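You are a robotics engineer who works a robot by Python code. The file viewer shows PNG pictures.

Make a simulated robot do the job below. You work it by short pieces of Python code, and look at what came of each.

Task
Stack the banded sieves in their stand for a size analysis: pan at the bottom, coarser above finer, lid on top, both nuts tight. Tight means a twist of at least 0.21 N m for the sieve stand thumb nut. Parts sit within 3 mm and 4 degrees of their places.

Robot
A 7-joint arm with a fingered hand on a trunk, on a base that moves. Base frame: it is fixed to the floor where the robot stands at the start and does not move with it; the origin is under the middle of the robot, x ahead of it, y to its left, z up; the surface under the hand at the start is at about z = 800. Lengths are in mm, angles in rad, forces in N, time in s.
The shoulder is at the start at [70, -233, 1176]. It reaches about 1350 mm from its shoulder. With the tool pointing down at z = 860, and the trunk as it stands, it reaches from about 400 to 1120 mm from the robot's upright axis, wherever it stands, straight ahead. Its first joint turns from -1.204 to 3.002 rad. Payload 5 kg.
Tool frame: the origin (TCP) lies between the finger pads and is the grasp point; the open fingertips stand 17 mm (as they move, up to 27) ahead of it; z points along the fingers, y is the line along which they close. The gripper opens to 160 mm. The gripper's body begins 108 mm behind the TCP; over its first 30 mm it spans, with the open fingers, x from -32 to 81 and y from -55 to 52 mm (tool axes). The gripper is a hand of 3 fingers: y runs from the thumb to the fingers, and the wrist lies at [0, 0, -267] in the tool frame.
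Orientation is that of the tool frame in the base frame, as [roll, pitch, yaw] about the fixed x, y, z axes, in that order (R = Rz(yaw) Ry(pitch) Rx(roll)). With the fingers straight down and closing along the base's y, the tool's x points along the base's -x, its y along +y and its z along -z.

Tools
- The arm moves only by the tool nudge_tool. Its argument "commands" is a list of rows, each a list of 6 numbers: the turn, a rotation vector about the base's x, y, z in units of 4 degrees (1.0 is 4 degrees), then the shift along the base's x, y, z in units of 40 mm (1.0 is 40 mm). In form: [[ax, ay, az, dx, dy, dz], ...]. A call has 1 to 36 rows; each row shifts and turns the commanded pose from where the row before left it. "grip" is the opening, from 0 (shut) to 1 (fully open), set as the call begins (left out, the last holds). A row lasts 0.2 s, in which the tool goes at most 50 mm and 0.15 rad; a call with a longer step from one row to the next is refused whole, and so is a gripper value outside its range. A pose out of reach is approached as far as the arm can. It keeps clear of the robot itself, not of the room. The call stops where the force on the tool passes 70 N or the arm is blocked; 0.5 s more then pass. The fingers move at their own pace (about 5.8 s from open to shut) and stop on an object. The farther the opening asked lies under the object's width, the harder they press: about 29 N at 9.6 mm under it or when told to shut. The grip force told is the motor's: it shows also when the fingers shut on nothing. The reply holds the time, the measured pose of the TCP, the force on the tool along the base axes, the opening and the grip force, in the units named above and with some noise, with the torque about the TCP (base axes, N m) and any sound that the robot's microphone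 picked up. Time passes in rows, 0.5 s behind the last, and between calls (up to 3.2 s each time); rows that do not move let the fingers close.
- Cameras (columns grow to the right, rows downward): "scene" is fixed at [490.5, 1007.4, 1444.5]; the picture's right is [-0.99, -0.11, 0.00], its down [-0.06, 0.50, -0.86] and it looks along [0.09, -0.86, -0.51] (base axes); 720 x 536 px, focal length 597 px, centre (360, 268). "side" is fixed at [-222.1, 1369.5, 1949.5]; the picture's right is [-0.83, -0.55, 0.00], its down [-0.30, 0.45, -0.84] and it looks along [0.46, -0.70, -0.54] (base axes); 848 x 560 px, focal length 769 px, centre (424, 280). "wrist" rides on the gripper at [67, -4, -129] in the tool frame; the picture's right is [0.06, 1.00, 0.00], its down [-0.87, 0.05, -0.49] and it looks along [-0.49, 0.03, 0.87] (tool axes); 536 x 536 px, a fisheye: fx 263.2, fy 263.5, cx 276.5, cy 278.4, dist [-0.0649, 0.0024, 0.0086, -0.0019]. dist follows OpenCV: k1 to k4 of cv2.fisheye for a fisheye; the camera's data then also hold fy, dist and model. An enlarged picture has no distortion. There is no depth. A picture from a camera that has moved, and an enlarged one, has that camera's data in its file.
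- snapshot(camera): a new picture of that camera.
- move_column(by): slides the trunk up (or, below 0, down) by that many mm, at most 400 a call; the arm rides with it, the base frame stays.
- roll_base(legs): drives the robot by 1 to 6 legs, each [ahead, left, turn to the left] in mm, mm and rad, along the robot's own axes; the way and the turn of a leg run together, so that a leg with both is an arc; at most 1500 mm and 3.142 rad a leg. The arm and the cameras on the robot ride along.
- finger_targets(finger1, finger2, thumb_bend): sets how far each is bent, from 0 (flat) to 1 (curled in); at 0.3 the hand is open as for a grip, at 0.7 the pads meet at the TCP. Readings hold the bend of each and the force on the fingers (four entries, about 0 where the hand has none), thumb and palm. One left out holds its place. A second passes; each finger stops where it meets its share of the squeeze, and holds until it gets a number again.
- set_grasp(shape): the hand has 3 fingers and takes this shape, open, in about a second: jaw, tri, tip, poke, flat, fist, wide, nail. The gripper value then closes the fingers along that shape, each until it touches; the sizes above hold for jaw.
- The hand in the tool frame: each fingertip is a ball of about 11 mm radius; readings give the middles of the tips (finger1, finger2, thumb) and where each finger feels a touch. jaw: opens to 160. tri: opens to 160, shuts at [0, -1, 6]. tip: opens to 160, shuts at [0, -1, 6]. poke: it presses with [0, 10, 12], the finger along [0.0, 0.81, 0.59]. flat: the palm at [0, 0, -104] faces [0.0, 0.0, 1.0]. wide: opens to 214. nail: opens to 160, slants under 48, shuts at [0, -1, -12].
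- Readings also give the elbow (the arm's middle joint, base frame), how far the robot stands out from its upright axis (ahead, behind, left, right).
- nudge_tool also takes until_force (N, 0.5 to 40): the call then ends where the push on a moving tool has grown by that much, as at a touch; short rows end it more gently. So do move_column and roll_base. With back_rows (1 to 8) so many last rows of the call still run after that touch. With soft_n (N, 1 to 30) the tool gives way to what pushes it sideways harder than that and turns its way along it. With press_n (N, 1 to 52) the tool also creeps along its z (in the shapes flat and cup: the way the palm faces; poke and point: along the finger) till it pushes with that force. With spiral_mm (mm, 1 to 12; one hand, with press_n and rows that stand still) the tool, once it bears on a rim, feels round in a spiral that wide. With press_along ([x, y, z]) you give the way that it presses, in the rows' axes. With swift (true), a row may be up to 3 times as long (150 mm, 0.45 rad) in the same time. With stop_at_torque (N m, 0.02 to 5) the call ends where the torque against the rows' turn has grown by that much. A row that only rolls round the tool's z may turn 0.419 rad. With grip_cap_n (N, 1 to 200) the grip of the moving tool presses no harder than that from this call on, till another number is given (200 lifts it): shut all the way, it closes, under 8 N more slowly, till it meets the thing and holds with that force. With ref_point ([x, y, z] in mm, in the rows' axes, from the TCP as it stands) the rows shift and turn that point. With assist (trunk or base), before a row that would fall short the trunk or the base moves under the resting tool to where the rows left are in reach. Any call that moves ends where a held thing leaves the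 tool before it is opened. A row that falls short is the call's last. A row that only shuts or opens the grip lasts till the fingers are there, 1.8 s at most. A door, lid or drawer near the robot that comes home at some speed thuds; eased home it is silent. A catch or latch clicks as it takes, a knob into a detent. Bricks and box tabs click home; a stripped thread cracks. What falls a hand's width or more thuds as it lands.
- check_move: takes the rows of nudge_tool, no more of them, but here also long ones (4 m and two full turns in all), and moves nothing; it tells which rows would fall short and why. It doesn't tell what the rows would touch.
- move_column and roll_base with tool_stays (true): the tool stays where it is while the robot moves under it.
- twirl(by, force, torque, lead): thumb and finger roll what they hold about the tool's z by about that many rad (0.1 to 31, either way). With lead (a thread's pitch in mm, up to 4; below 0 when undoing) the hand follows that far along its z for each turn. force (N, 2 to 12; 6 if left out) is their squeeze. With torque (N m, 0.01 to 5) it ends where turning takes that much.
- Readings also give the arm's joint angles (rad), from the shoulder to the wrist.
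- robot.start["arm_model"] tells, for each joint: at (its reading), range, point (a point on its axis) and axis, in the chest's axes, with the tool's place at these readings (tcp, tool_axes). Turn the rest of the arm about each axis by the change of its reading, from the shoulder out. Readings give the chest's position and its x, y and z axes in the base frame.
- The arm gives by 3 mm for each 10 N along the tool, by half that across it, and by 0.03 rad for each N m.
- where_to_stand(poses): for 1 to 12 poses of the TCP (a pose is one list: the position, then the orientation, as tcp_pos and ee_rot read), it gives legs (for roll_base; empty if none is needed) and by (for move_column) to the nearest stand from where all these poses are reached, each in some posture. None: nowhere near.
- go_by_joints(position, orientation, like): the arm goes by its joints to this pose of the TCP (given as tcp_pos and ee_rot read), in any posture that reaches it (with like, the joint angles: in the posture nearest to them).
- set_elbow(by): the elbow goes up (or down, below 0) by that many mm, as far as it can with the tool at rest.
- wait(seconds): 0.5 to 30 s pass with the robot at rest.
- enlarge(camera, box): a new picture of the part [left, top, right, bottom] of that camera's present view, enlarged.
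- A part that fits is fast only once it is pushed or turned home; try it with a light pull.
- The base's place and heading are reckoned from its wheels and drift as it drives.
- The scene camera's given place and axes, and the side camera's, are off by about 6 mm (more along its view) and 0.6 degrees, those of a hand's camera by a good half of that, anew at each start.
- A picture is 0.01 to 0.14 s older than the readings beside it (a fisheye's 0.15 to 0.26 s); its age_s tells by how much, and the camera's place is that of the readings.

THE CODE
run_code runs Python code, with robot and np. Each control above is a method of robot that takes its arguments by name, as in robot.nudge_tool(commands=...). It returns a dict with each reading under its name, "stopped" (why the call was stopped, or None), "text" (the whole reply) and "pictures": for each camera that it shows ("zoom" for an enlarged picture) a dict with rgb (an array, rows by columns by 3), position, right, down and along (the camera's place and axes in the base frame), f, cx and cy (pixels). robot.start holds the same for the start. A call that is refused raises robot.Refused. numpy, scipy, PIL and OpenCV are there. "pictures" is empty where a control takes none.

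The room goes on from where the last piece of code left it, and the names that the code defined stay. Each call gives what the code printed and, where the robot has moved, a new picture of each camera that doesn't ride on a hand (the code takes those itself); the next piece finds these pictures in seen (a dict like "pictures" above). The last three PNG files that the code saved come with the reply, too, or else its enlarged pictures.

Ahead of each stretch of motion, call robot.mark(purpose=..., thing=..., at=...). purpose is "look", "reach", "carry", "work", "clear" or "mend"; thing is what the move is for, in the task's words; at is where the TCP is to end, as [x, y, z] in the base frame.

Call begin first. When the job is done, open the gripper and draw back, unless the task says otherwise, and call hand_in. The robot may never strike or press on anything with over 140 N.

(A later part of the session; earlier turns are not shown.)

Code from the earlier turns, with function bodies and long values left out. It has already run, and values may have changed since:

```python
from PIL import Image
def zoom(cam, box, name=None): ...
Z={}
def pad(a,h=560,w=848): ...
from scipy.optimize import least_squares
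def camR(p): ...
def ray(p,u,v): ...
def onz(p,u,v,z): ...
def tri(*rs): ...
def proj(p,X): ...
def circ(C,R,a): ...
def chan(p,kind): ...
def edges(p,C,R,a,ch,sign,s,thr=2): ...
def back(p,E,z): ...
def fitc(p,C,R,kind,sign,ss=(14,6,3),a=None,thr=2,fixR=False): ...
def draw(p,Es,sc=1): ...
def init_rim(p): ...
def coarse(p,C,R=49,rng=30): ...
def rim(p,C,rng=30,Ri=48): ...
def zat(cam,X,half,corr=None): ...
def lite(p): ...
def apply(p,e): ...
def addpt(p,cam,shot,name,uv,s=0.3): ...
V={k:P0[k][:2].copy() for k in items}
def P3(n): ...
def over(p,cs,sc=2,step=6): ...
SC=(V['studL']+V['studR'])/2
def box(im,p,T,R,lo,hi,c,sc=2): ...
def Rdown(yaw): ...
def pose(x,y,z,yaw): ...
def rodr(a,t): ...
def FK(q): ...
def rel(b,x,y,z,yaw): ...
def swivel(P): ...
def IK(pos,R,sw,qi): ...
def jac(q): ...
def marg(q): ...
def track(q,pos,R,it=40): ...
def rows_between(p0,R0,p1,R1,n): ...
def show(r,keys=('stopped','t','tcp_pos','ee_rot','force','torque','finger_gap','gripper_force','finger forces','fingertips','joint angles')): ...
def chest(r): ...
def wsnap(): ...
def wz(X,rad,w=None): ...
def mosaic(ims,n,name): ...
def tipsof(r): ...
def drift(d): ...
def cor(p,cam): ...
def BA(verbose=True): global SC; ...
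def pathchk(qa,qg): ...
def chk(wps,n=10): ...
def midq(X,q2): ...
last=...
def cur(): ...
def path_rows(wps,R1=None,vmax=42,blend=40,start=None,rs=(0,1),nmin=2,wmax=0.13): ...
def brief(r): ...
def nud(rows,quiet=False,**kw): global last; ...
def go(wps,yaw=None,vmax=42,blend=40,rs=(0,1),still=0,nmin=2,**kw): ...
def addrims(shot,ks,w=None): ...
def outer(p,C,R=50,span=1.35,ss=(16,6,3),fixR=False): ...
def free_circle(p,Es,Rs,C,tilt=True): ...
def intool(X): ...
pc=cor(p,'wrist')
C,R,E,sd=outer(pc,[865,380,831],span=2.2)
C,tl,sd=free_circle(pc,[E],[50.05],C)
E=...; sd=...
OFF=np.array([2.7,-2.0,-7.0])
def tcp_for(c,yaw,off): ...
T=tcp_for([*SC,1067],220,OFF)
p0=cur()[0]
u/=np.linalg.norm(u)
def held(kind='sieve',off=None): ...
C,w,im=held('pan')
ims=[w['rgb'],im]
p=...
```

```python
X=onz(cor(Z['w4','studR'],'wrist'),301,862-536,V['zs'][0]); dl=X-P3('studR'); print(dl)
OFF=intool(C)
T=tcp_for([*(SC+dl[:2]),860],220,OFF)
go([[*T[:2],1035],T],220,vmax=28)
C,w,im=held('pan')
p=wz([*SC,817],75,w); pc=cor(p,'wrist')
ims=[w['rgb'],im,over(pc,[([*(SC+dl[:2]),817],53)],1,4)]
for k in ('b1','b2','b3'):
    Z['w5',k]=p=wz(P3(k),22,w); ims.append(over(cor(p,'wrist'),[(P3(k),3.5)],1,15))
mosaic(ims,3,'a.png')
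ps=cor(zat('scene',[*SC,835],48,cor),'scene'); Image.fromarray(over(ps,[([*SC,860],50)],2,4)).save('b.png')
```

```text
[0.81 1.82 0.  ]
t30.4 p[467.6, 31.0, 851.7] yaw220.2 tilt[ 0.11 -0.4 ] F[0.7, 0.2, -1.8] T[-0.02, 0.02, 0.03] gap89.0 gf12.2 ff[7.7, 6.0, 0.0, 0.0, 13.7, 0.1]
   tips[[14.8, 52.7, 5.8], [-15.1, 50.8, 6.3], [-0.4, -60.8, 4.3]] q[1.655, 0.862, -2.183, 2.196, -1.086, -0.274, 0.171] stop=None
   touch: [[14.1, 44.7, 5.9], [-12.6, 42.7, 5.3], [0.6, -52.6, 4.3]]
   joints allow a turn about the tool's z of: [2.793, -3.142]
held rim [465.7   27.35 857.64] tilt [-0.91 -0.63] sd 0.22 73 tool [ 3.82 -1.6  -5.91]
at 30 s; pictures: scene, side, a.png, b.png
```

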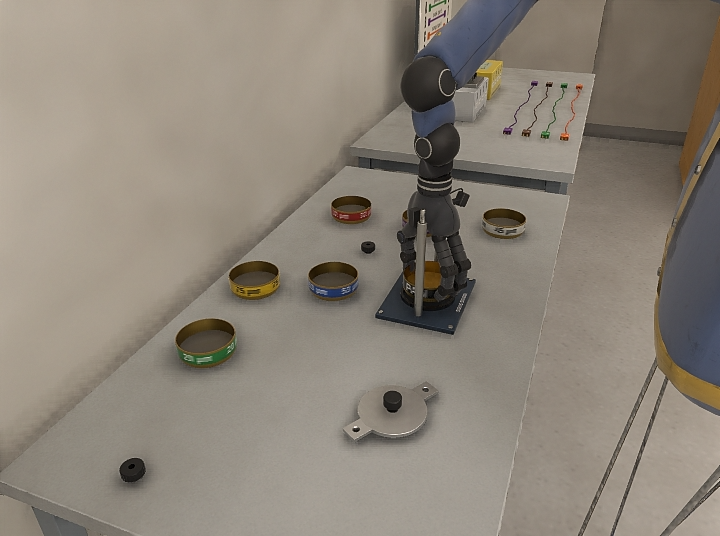

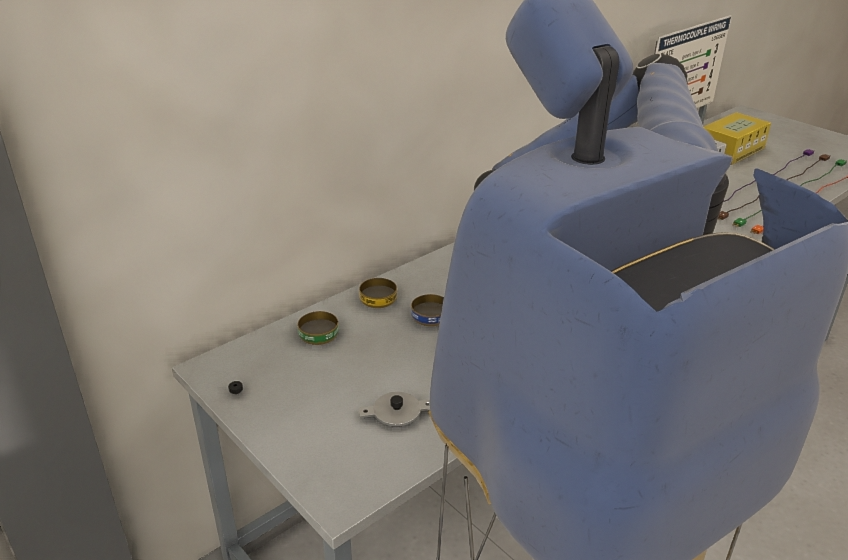

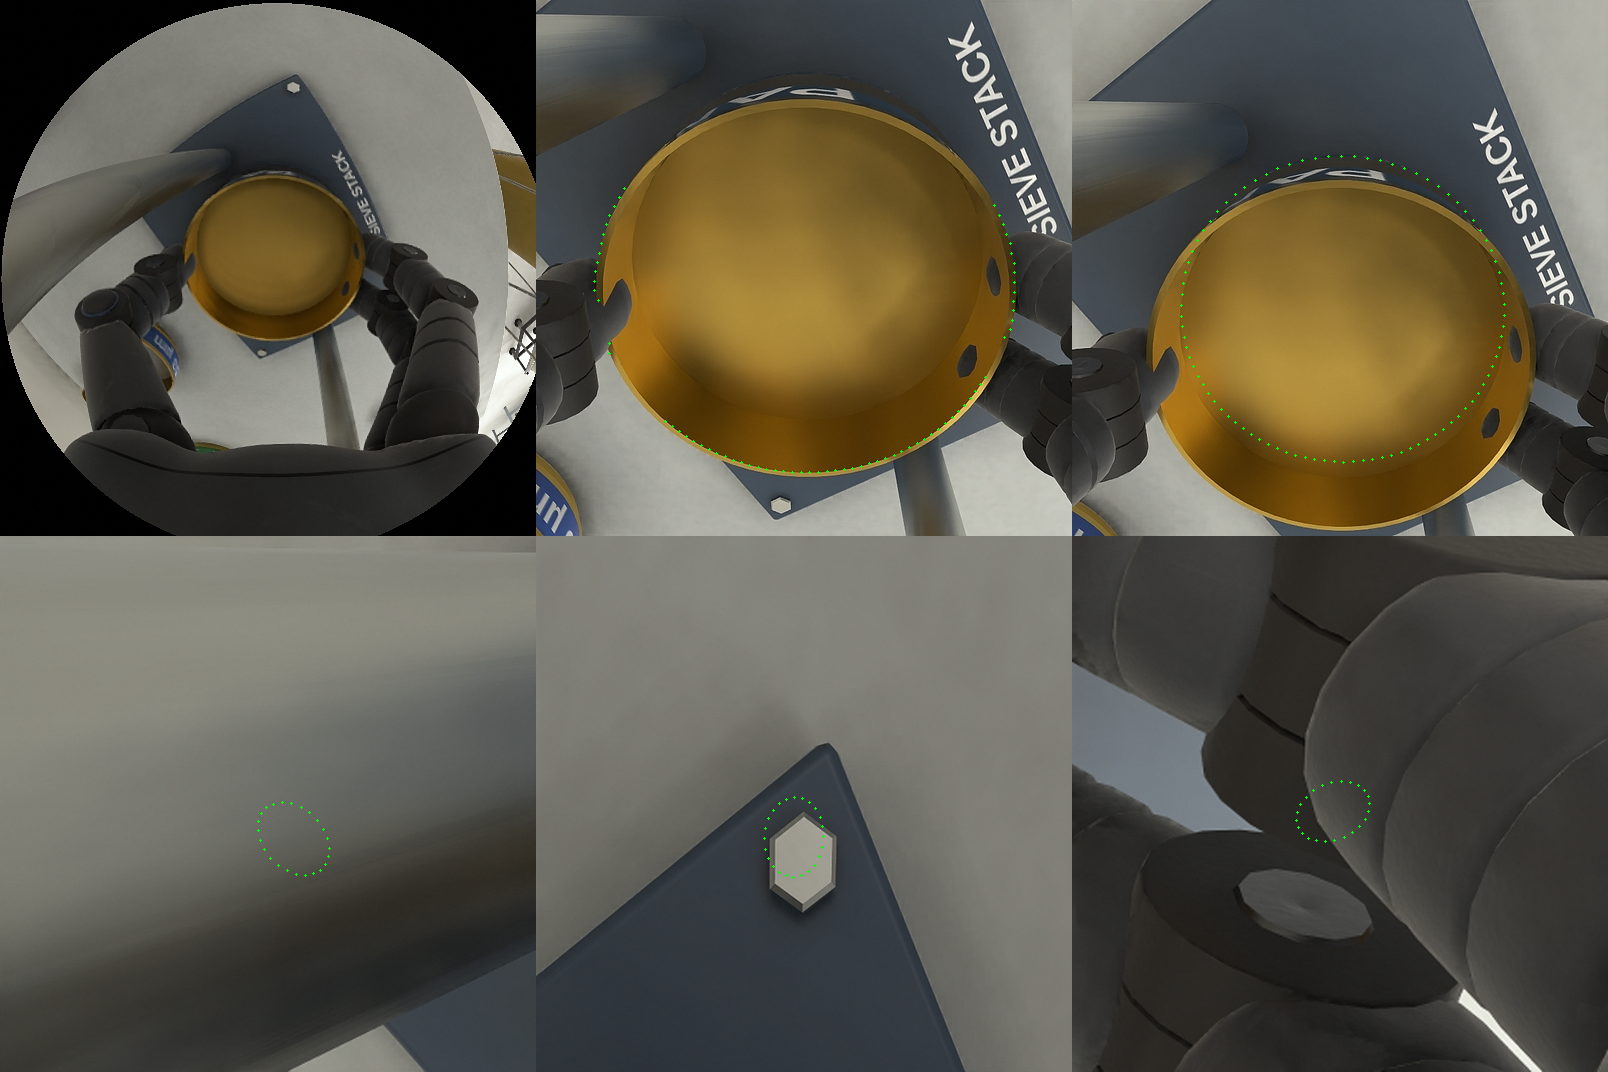

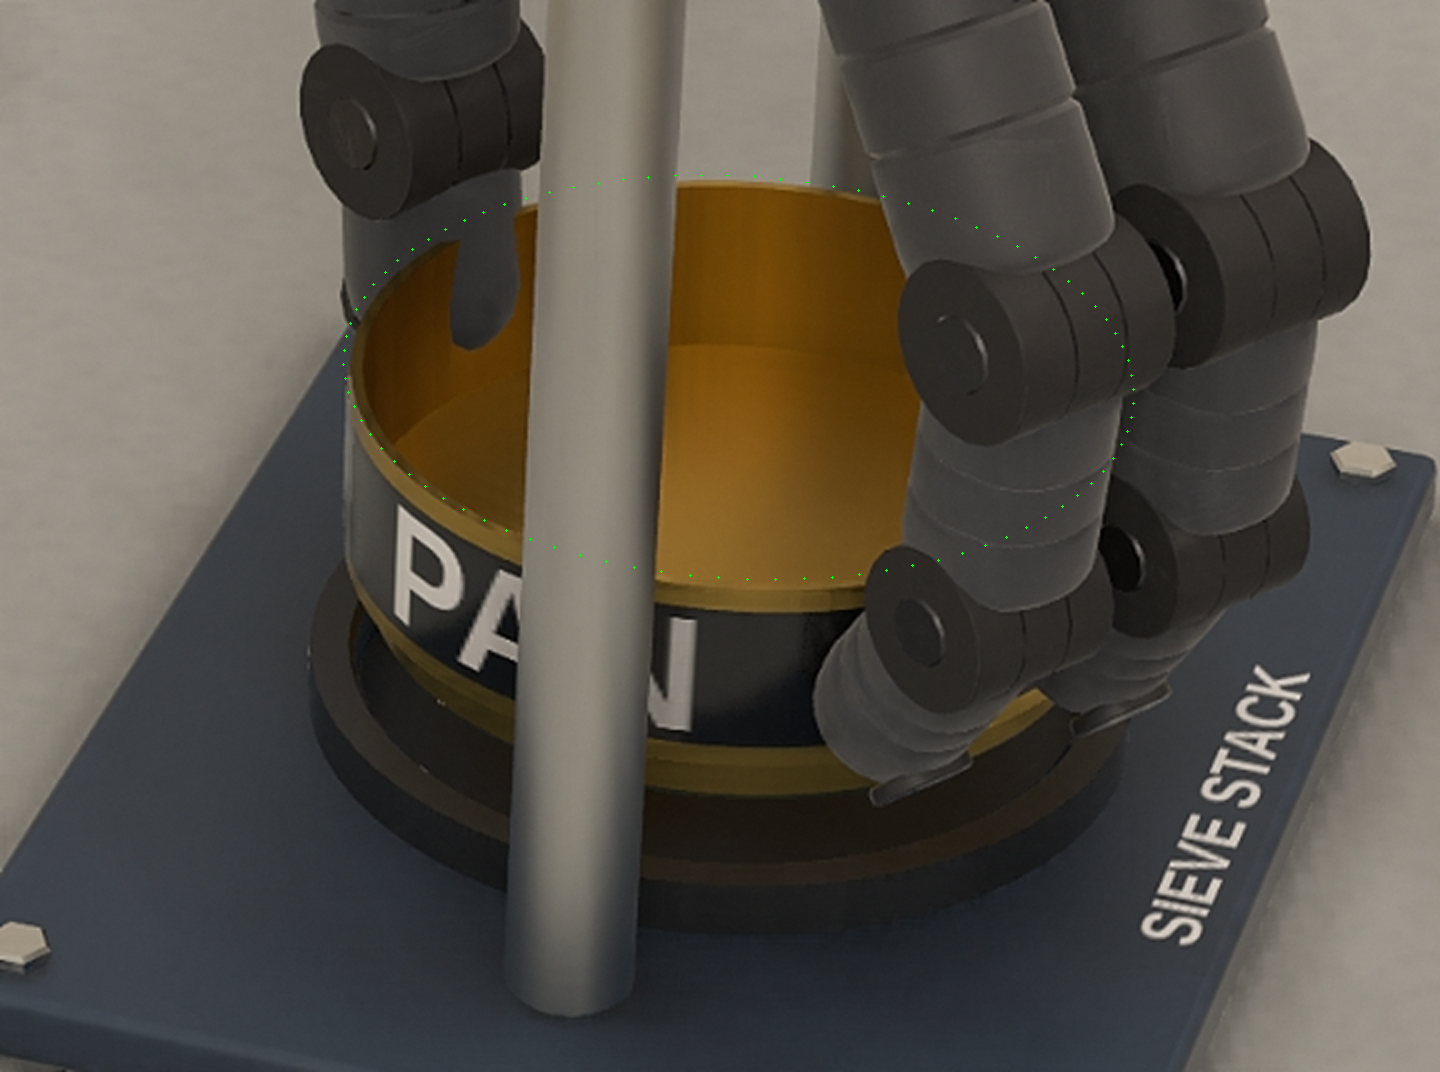

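```python
def lower(dxy,dz,step=3,f=5,**kw):
    n=int(np.ceil(dz/step)); rows=[[0,0,0,dxy[0]/40 if i==0 else 0,dxy[1]/40 if i==0 else 0,-dz/n/40] for i in range(n)]
    return nud([list(map(float,x)) for x in rows],until_force=f,**kw)
lower([1.0,1.3],18)
ps=cor(zat('scene',[*SC,835],48,cor),'scene'); Image.fromarray(over(ps,[([*SC,843.3],50)],2,4)).save('b.png')
```

```text
t32.2 p[468.4, 33.5, 838.6] yaw220.2 tilt[ 0.04 -0.31] F[-0.8, 0.2, -0.9] T[0.04, 0.0, -0.03] gap88.8 gf12.6 ff[7.8, 6.0, 0.0, 0.1, 14.0, 0.1]
   tips[[14.9, 51.7, 6.7], [-14.9, 49.9, 7.2], [0.1, -61.4, 5.3]] q[1.627, 0.853, -2.183, 2.176, -1.072, -0.29, 0.161] stop=stopped in row 6: the force on the tool changed by as much as was asked; the commanded pose now lies on the row's line, as far along as the tool got
   touch: [[13.7, 44.1, 6.6], [-13.3, 42.0, 4.7], [1.2, -52.8, 5.8]]
   joints allow a turn about the tool's z of: [2.793, -3.142]
   stopped in row 6: the force on the tool changed by as much as was asked; the commanded pose now lies on the row's line, as far along as the tool got
at 32 s; pictures: scene, side, b.png
```

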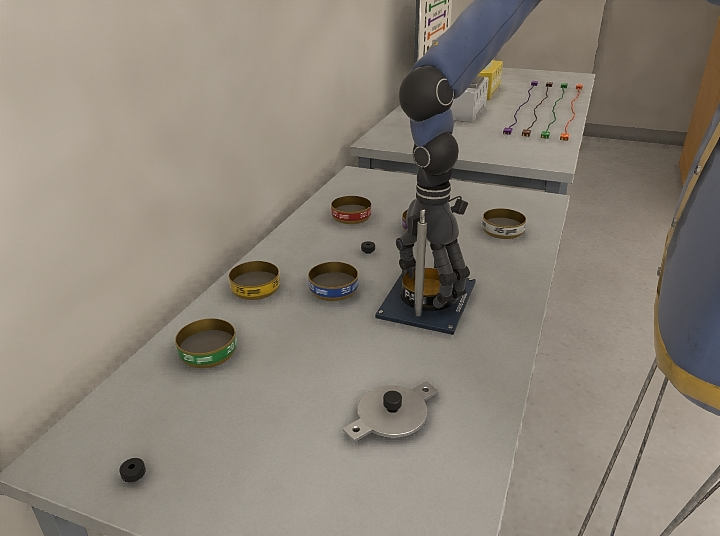

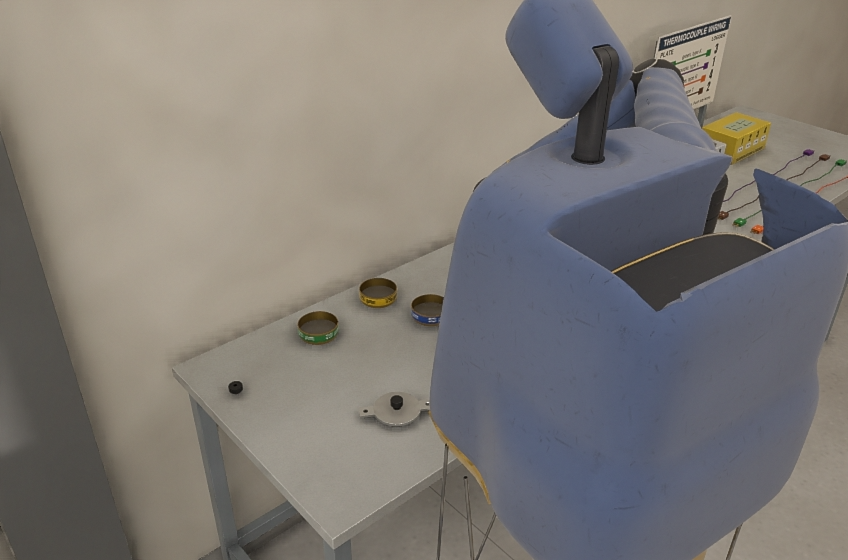

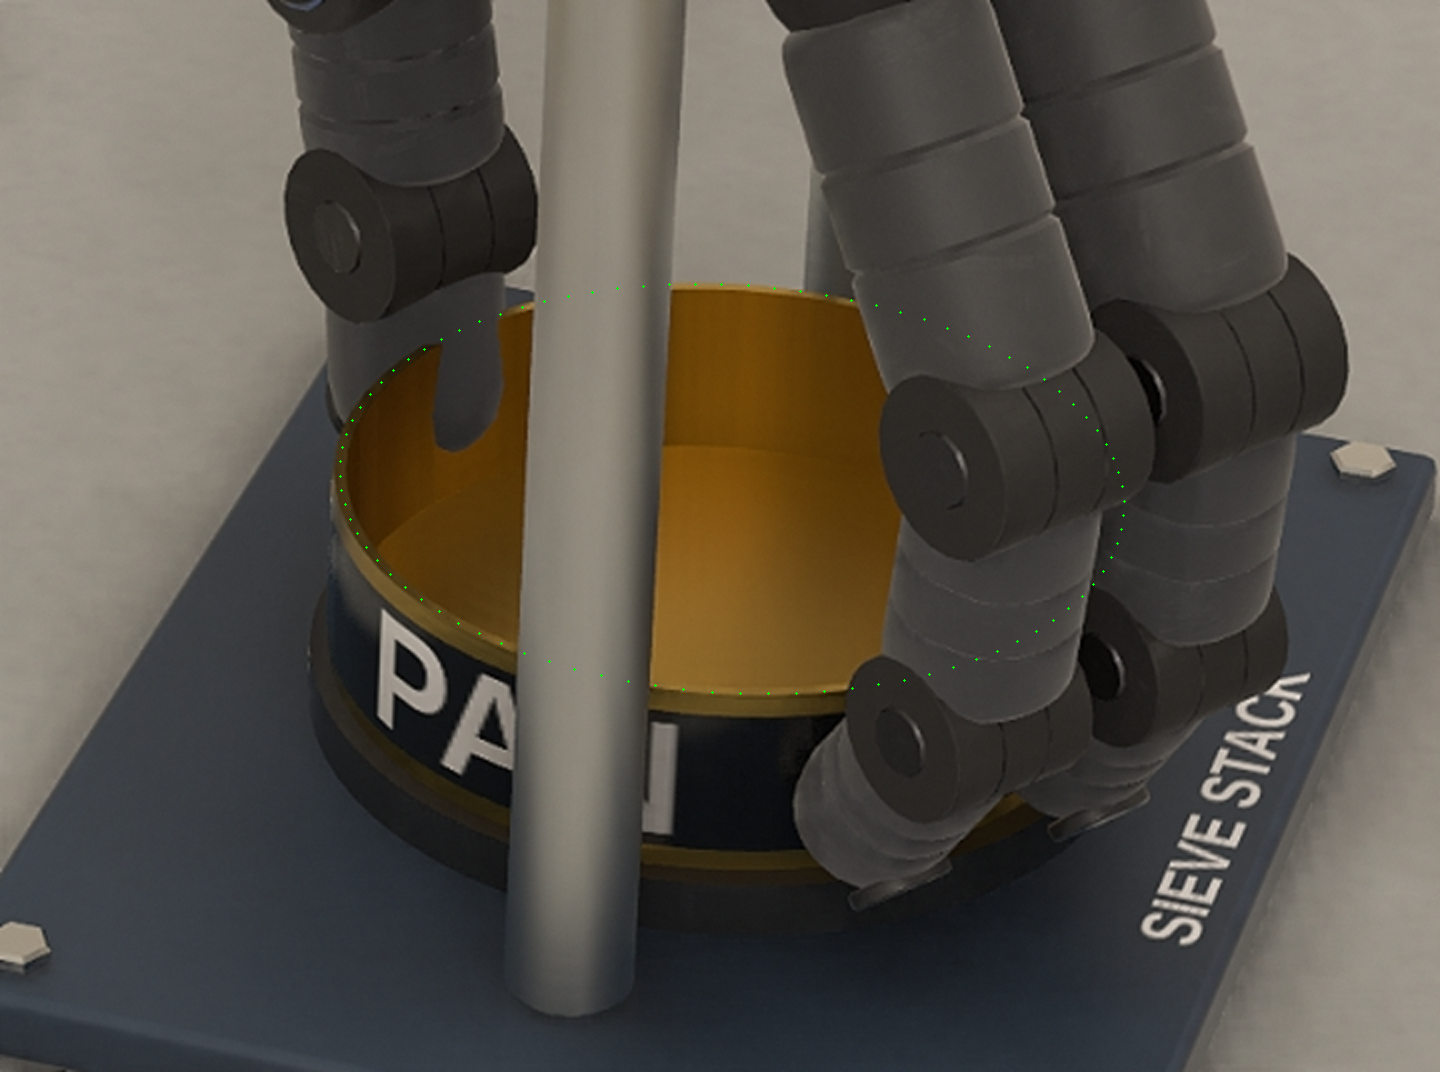

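```python
def release_and_reach(thing,nxt_name,X,yaw,g=0.78,zc=1066):
    p0=cur()[0]; X=np.array(X,float)
    robot.mark(purpose='clear',thing=thing,at=[*p0[:2].tolist(),zc])
    nud([[0]*6],grip=g,quiet=True); print('gap',last['finger_gap'],last['finger forces'])
    assert last['finger_gap']>105
    u=(X-p0)[:2];u/=np.linalg.norm(u)
    robot.mark(purpose='reach',thing=nxt_name,at=[*X[:2].tolist(),827])
    return go([[*p0[:2],zc+8],[*(p0[:2]+u*170),zc],[*(X[:2]-u*8),X[2]+45],X],yaw,blend=[28,50,35],rs=(.5,.95))
def look_rim(k,shot):
    w=wsnap(); p=wz(P3(k),60,w); pc=cor(p,'wrist'); C=coarse(pc,P3(k),49,9)
    C,R,E,sd=fitc(pc,C,48.3,'brass',1,ss=(10,5,3),thr=1.5); C2,tl,sd=free_circle(pc,[E],[48.3],C)
    print(k,'rim',C2,'tilt',tl,round(sd,2),len(E),'vs model',C2-P3(k)); Z[shot,k]=(lite(p),E); return C2,w,draw(p,[E])
release_and_reach('pan','20 µm sieve',[*(V['green']+[1.5,1.5]),872],220)
C,w,im=look_rim('green','w6'); mosaic([w['rgb'],im],2,'a.png')
def stackpic(z,name='b.png',half=48):
    ps=cor(zat('scene',[*SC,z-12],half,cor),'scene'); Image.fromarray(over(ps,[([*SC,z],50)],1.5,4)).save(name); return ps
ps=stackpic(843.3)
```

```text
gap 124.6 [0.0, 0.0, 0.1, 0.1, 0.0, 0.0]
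t38.9 p[846.2, 226.0, 874.4] yaw220.3 tilt[-0.31  0.01] F[-0.4, 0.9, -0.2] T[0.01, 0.02, 0.0] gap124.7 gf0.2 ff[0.1, 0.0, 0.0, 0.1, 0.1, 0.1]
   tips[[14.7, 71.4, 6.0], [-15.0, 72.9, 6.1], [0.1, -73.9, 4.8]] q[1.634, 0.164, -2.065, 1.405, -1.105, 0.136, 0.178] stop=None
   joints allow a turn about the tool's z of: [2.967, -3.491]
green rim [843.91 225.37 835.05] tilt [-0.01  0.09] 0.03 120 vs model [-0.16 -0.51  1.73]
at 39 s; pictures: scene, side, a.png, b.png
```

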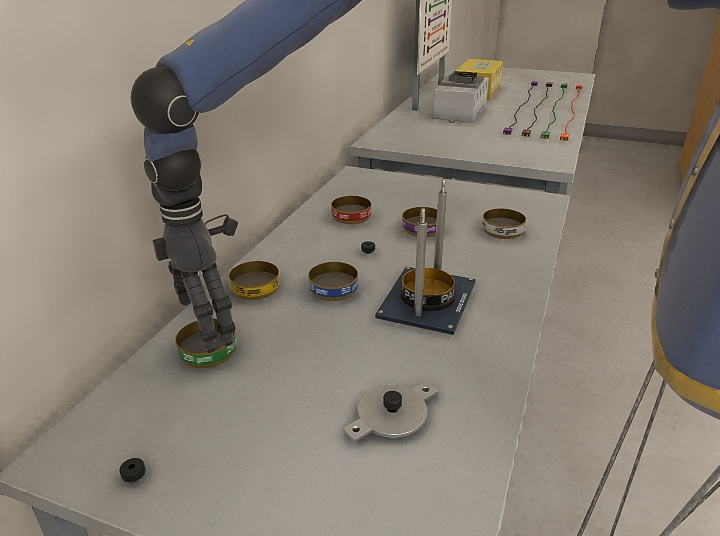

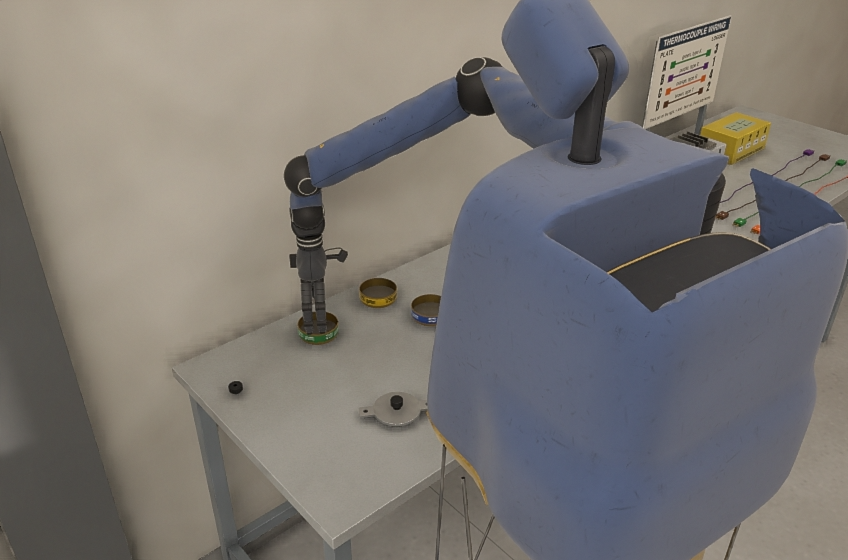

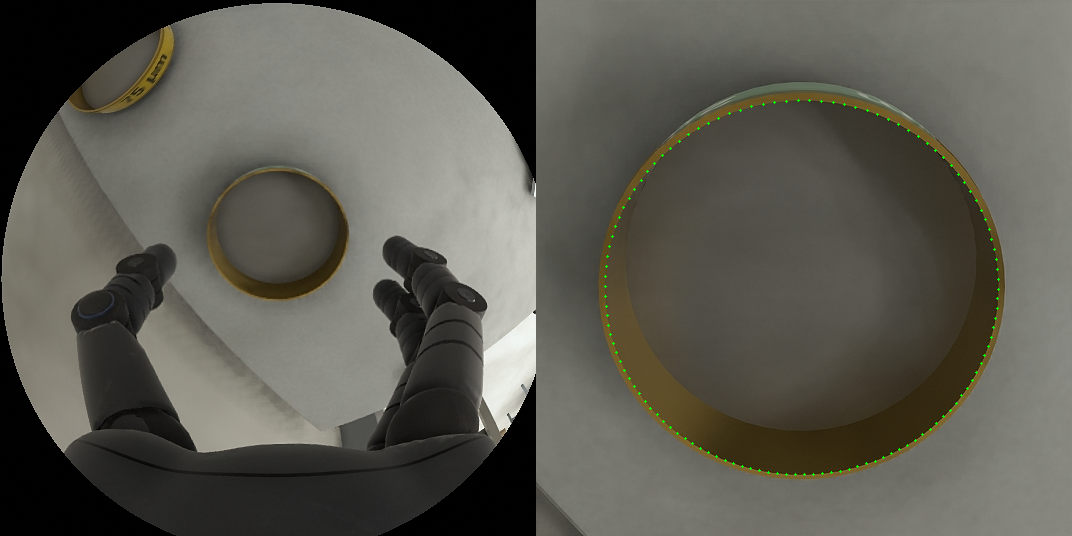

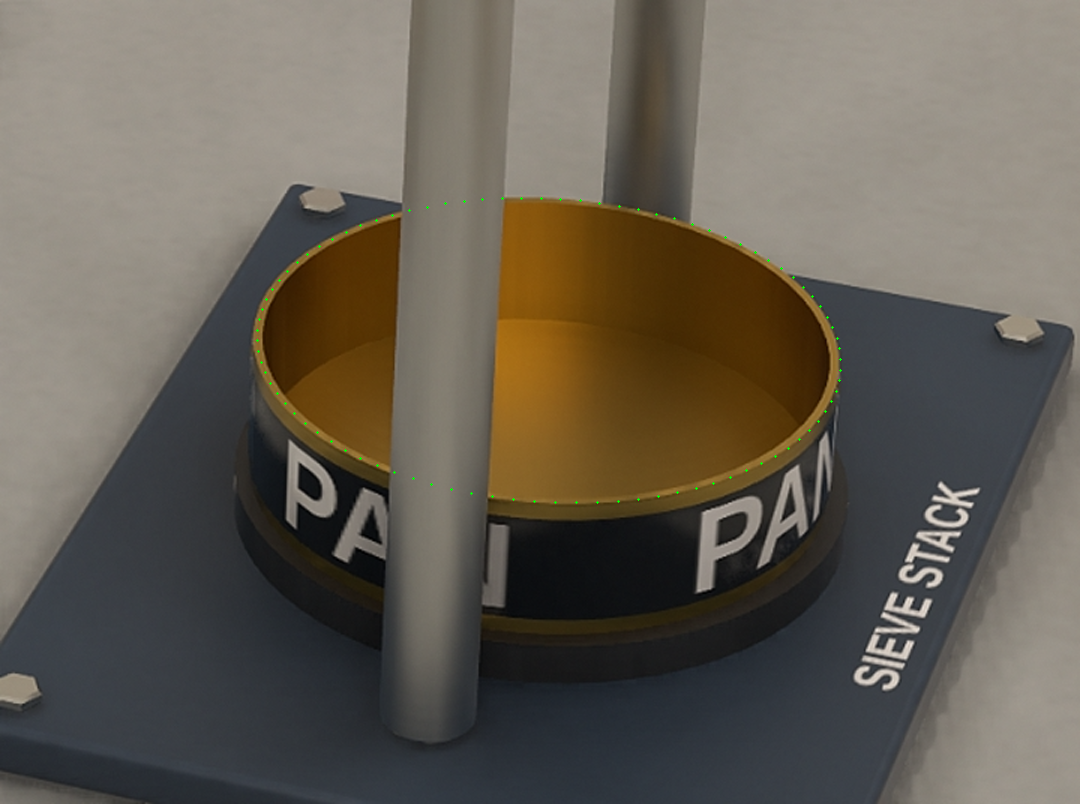

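```python
SCr=np.array([467.4,28.9])
def grip_sieve():
    global OFF
    nud([[0]*6]*1,grip=0.53)
    assert 83<last['finger_gap']<96 and last['finger forces'][4]>5
    C,w,im=held(off=[0,-2,-6.5]); OFF=intool(C); return w,im
def carry_sieve(thing,zrim,yaw=220,via=None):
    global OFF
    T=tcp_for([*SCr,zrim+1.5+14],yaw,OFF); p0=cur()[0]; u=(p0-T)[:2];L=np.linalg.norm(u);u/=L
    robot.mark(purpose='carry',thing=thing,at=(T-[0,0,14]).tolist())
    go([p0+[0,0,60],[*(T[:2]+u*min(165,L-10)),1076],[*T[:2],1080],T],yaw,blend=[35,50,28],vmax=38,rs=(0.08,.55))
    C,w,im=held(); OFF=intool(C); print('err',C[:2]-SCr); mosaic([w['rgb'],im],2,'a.png'); stackpic(C[2]-1.5); return C
go([[844.5,226,828]],220,vmax=20)
grip_sieve()
C=carry_sieve('20 µm sieve',869.3)
```

```text
t40.7 p[845.2, 226.6, 828.8] yaw219.7 tilt[0.2  0.21] F[-0.3, 0.6, 0.7] T[0.01, -0.02, 0.04] gap124.7 gf0.1 ff[0.0, 0.0, 0.0, 0.1, 0.0, 0.0]
   tips[[14.7, 71.4, 6.0], [-15.0, 72.9, 6.1], [0.1, -73.9, 4.8]] q[1.583, 0.15, -2.094, 1.37, -1.056, 0.106, 0.175] stop=None
   joints allow a turn about the tool's z of: [2.967, -3.316]
t42.2 p[845.2, 226.7, 828.7] yaw219.7 tilt[0.2  0.21] F[0.5, 1.5, 0.3] T[-0.01, 0.01, 0.01] gap89.8 gf16.3 ff[9.4, 8.2, 0.0, 0.1, 17.5, 0.0]
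   tips[[15.2, 53.1, 6.3], [-14.4, 51.7, 6.2], [-0.1, -60.9, 5.2]] q[1.583, 0.15, -2.094, 1.37, -1.056, 0.105, 0.175] stop=None
   mean force: [0.03, 0.24, -0.02]
   touch: [[13.3, 46.2, 6.6], [-11.9, 45.5, 6.4], [-0.7, -52.3, 5.6]]
   joints allow a turn about the tool's z of: [2.967, -3.316]
held rim [844.5  223.46 835.8 ] tilt [ 0.06 -0.04] sd 0.03 111 tool [ 2.58 -2.04 -7.11]
t47.0 p[469.6, 34.2, 877.2] yaw219.7 tilt[0.11 0.14] F[0.2, -0.8, -1.2] T[-0.01, 0.01, 0.01] gap89.7 gf14.7 ff[7.8, 6.9, 0.0, 0.0, 14.8, 0.0]
   tips[[15.2, 53.1, 6.3], [-14.4, 51.7, 6.2], [-0.1, -60.9, 5.2]] q[1.696, 0.869, -2.178, 2.222, -1.105, -0.239, 0.201] stop=None
   touch: [[13.5, 44.8, 6.7], [-11.1, 45.4, 6.5], [-1.0, -52.3, 5.0]]
   joints allow a turn about the tool's z of: [2.793, -3.142]
held rim [468.4   30.67 883.87] tilt [-0.04  0.04] sd 0.03 113 tool [ 3.16 -1.95 -6.68]
err [1.   1.77]
at 47 s; pictures: scene, side, a.png, b.png
```

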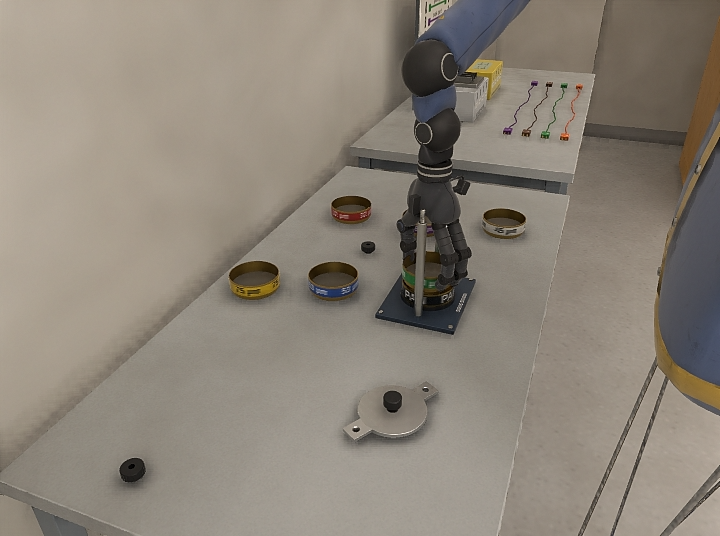

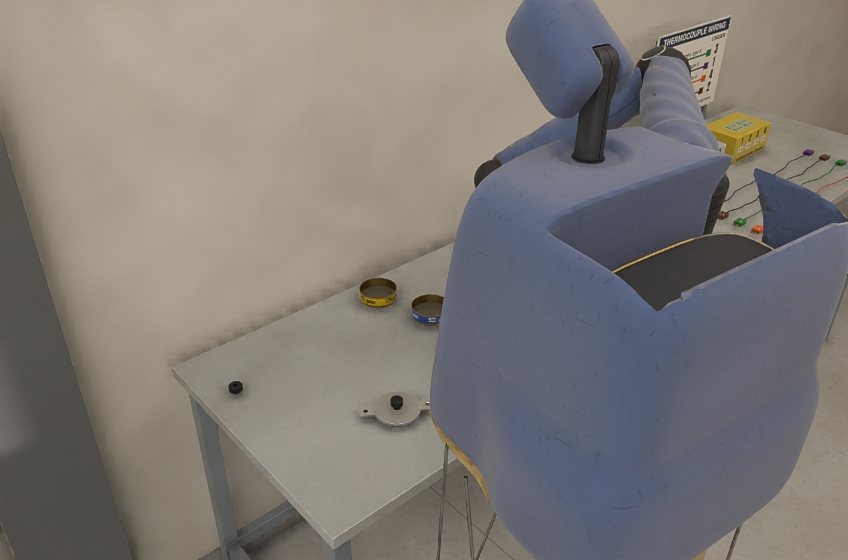

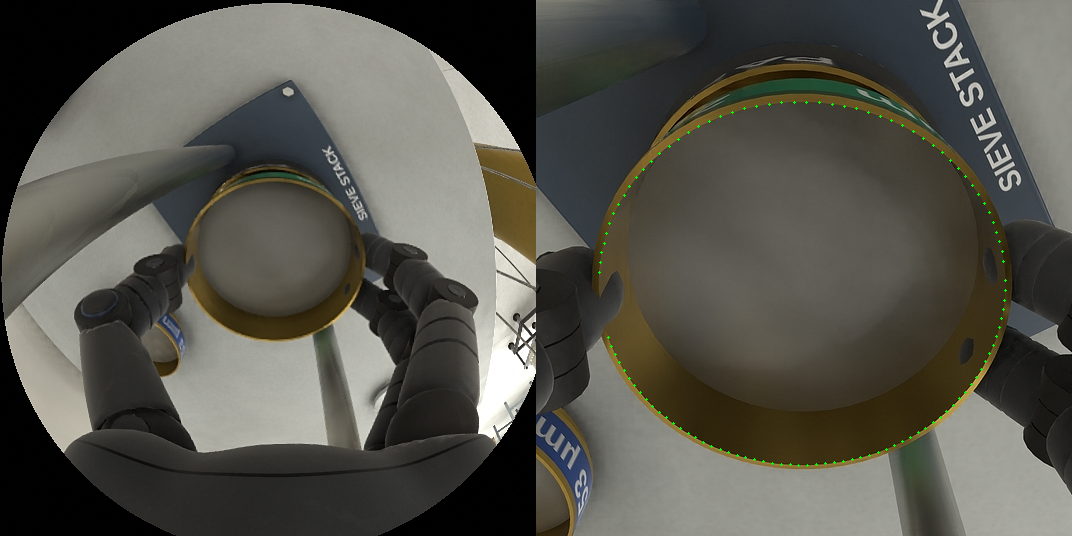

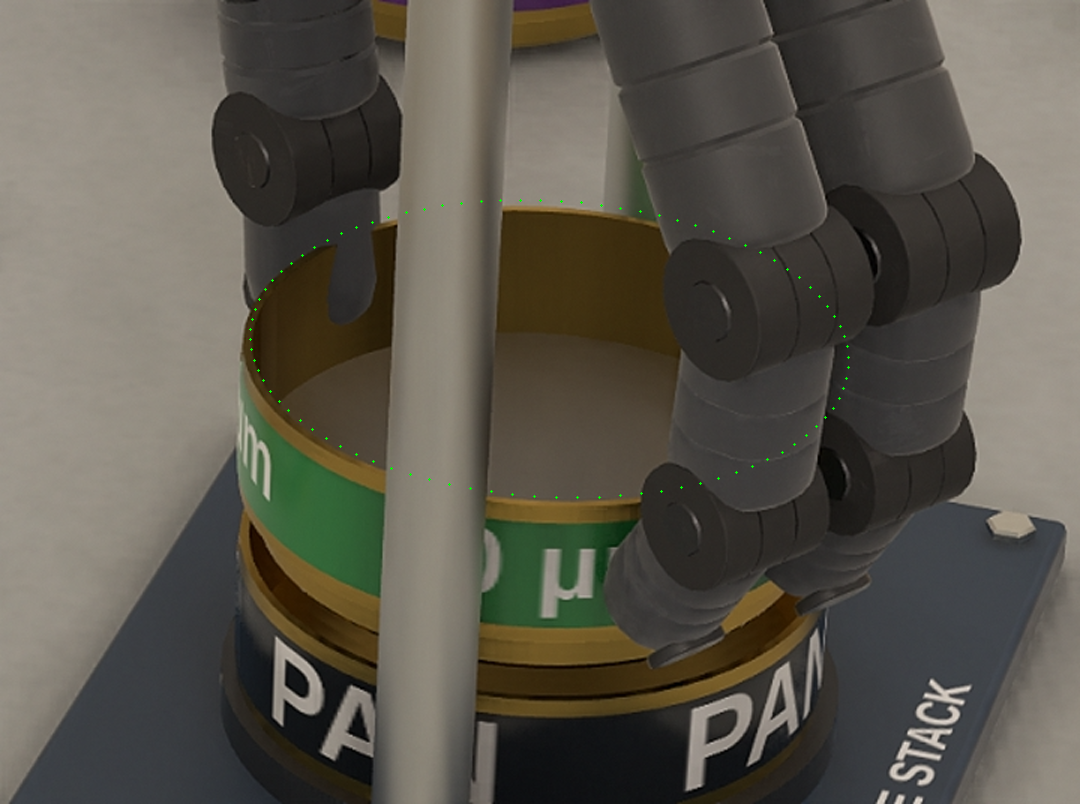

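```python
lower([-0.7,-1.5],18)
C,w,im=held(); stackpic(869.3)
```

```text
t48.9 p[468.0, 32.4, 863.8] yaw219.7 tilt[0.2  0.21] F[0.3, -0.1, 0.5] T[0.05, 0.04, 0.0] gap88.9 gf14.1 ff[8.0, 7.1, 0.0, 0.0, 15.4, 0.0]
   tips[[15.2, 53.1, 6.3], [-14.4, 51.7, 6.2], [0.1, -62.8, 4.5]] q[1.665, 0.873, -2.176, 2.204, -1.091, -0.26, 0.178] stop=stopped in row 6: the force on the tool changed by as much as was asked; the commanded pose now lies on the row's line, as far along as the tool got
   touch: [[13.1, 45.0, 6.3], [-11.0, 45.4, 6.2], [-1.4, -53.2, 5.1]]
   joints allow a turn about the tool's z of: [2.793, -3.142]
   stopped in row 6: the force on the tool changed by as much as was asked; the commanded pose now lies on the row's line, as far along as the tool got
held rim [468.4   28.39 870.95] tilt [-0.08  0.13] sd 0.04 114 tool [ 2.22 -3.34 -7.16]
at 49 s; pictures: scene, side, b.png
```

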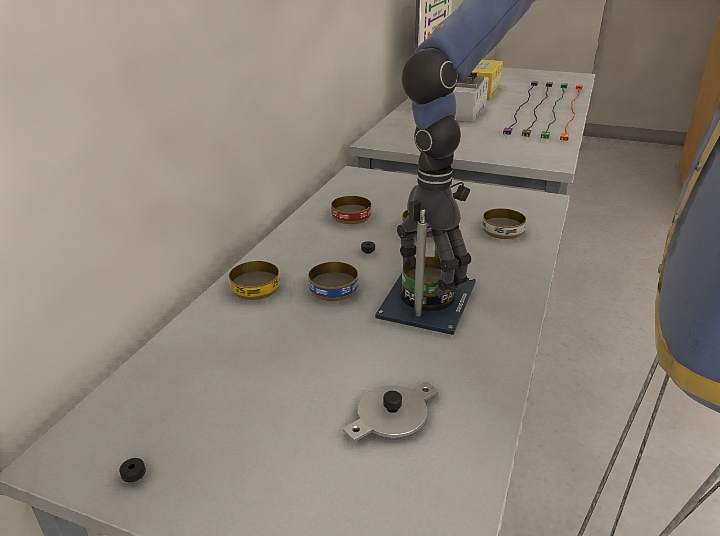

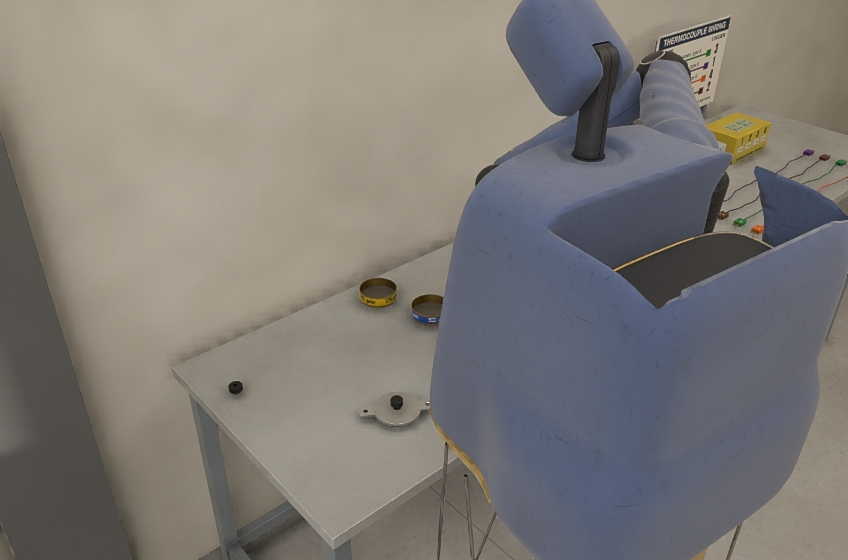

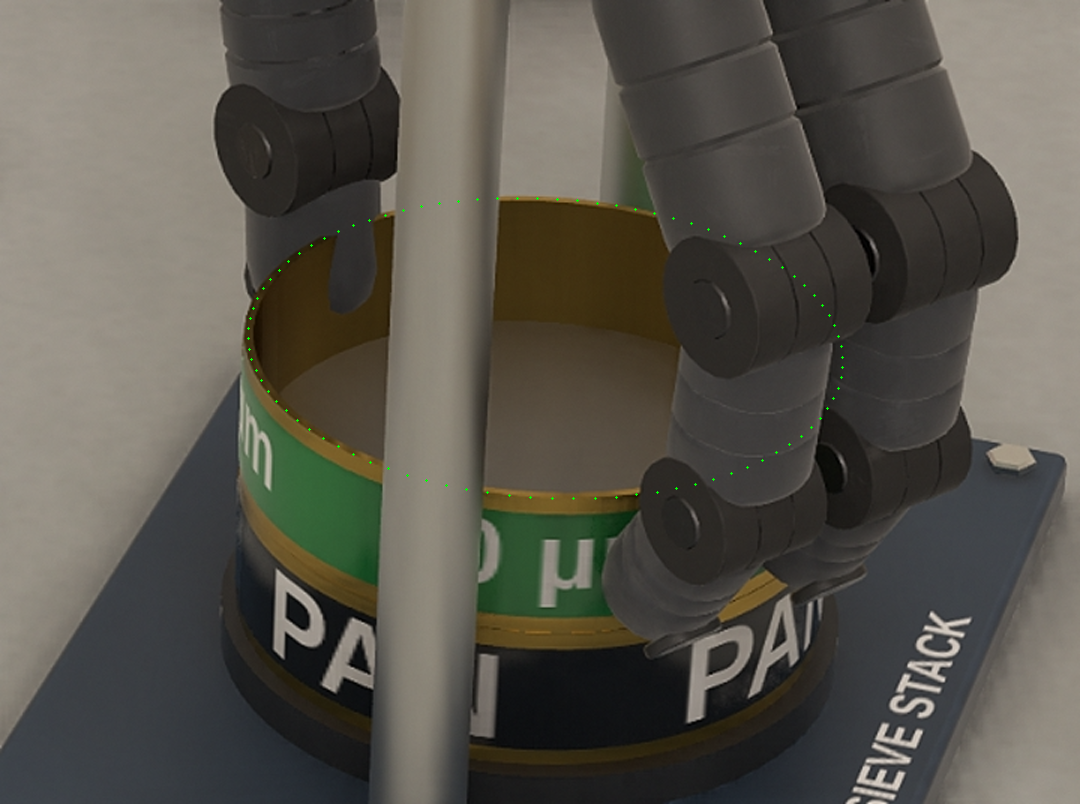

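```python
SCr=np.array([467.7,28.7])
def release_and_reach(thing,nxt_name,X,yaw,g=0.78,zc=1066,out=170):
    p0=cur()[0]; X=np.array(X,float)
    robot.mark(purpose='clear',thing=thing,at=[*p0[:2].tolist(),zc])
    nud([[0]*6],grip=g,quiet=True); print('gap',last['finger_gap'],last['finger forces'])
    assert last['finger_gap']>105
    u=(X-p0)[:2];u/=np.linalg.norm(u)
    robot.mark(purpose='reach',thing=nxt_name,at=X.tolist())
    return go([[*p0[:2],zc+8],[*(p0[:2]+u*out),zc],[*X[:2],X[2]+85],X],yaw,blend=[28,50,38],rs=(.45,.85),vmax=40)
release_and_reach('20 µm sieve','32 µm sieve',[*(V['red']+[1,1]),828],220)
C,w,im=look_rim('red','w7'); print(intool(C)); mosaic([w['rgb'],im],2,'a.png'); ps=stackpic(869.3)
```

```text
gap 123.8 [0.1, 0.1, 0.0, 0.1, 0.0, 0.0]
t55.1 p[662.5, -337.8, 827.4] yaw220.2 tilt[-0.12 -0.22] F[-0.4, 0.0, -0.8] T[-0.04, 0.0, -0.01] gap123.6 gf0.1 ff[0.0, 0.0, 0.1, 0.1, 0.0, 0.0]
   tips[[15.4, 72.8, 6.7], [-14.8, 73.4, 5.9], [-0.6, -75.1, 4.5]] q[1.587, 0.805, -2.135, 1.208, -1.051, 0.188, -0.63] stop=None
   joints allow a turn about the tool's z of: [3.84, -2.443]
red rim [ 662.59 -335.89  832.98] tilt [-0.11  0.09] 0.04 120 vs model [ 0.35  1.02 -0.35]
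[-1.28  1.39 -5.58]
at 55 s; pictures: scene, side, a.png, b.png
```

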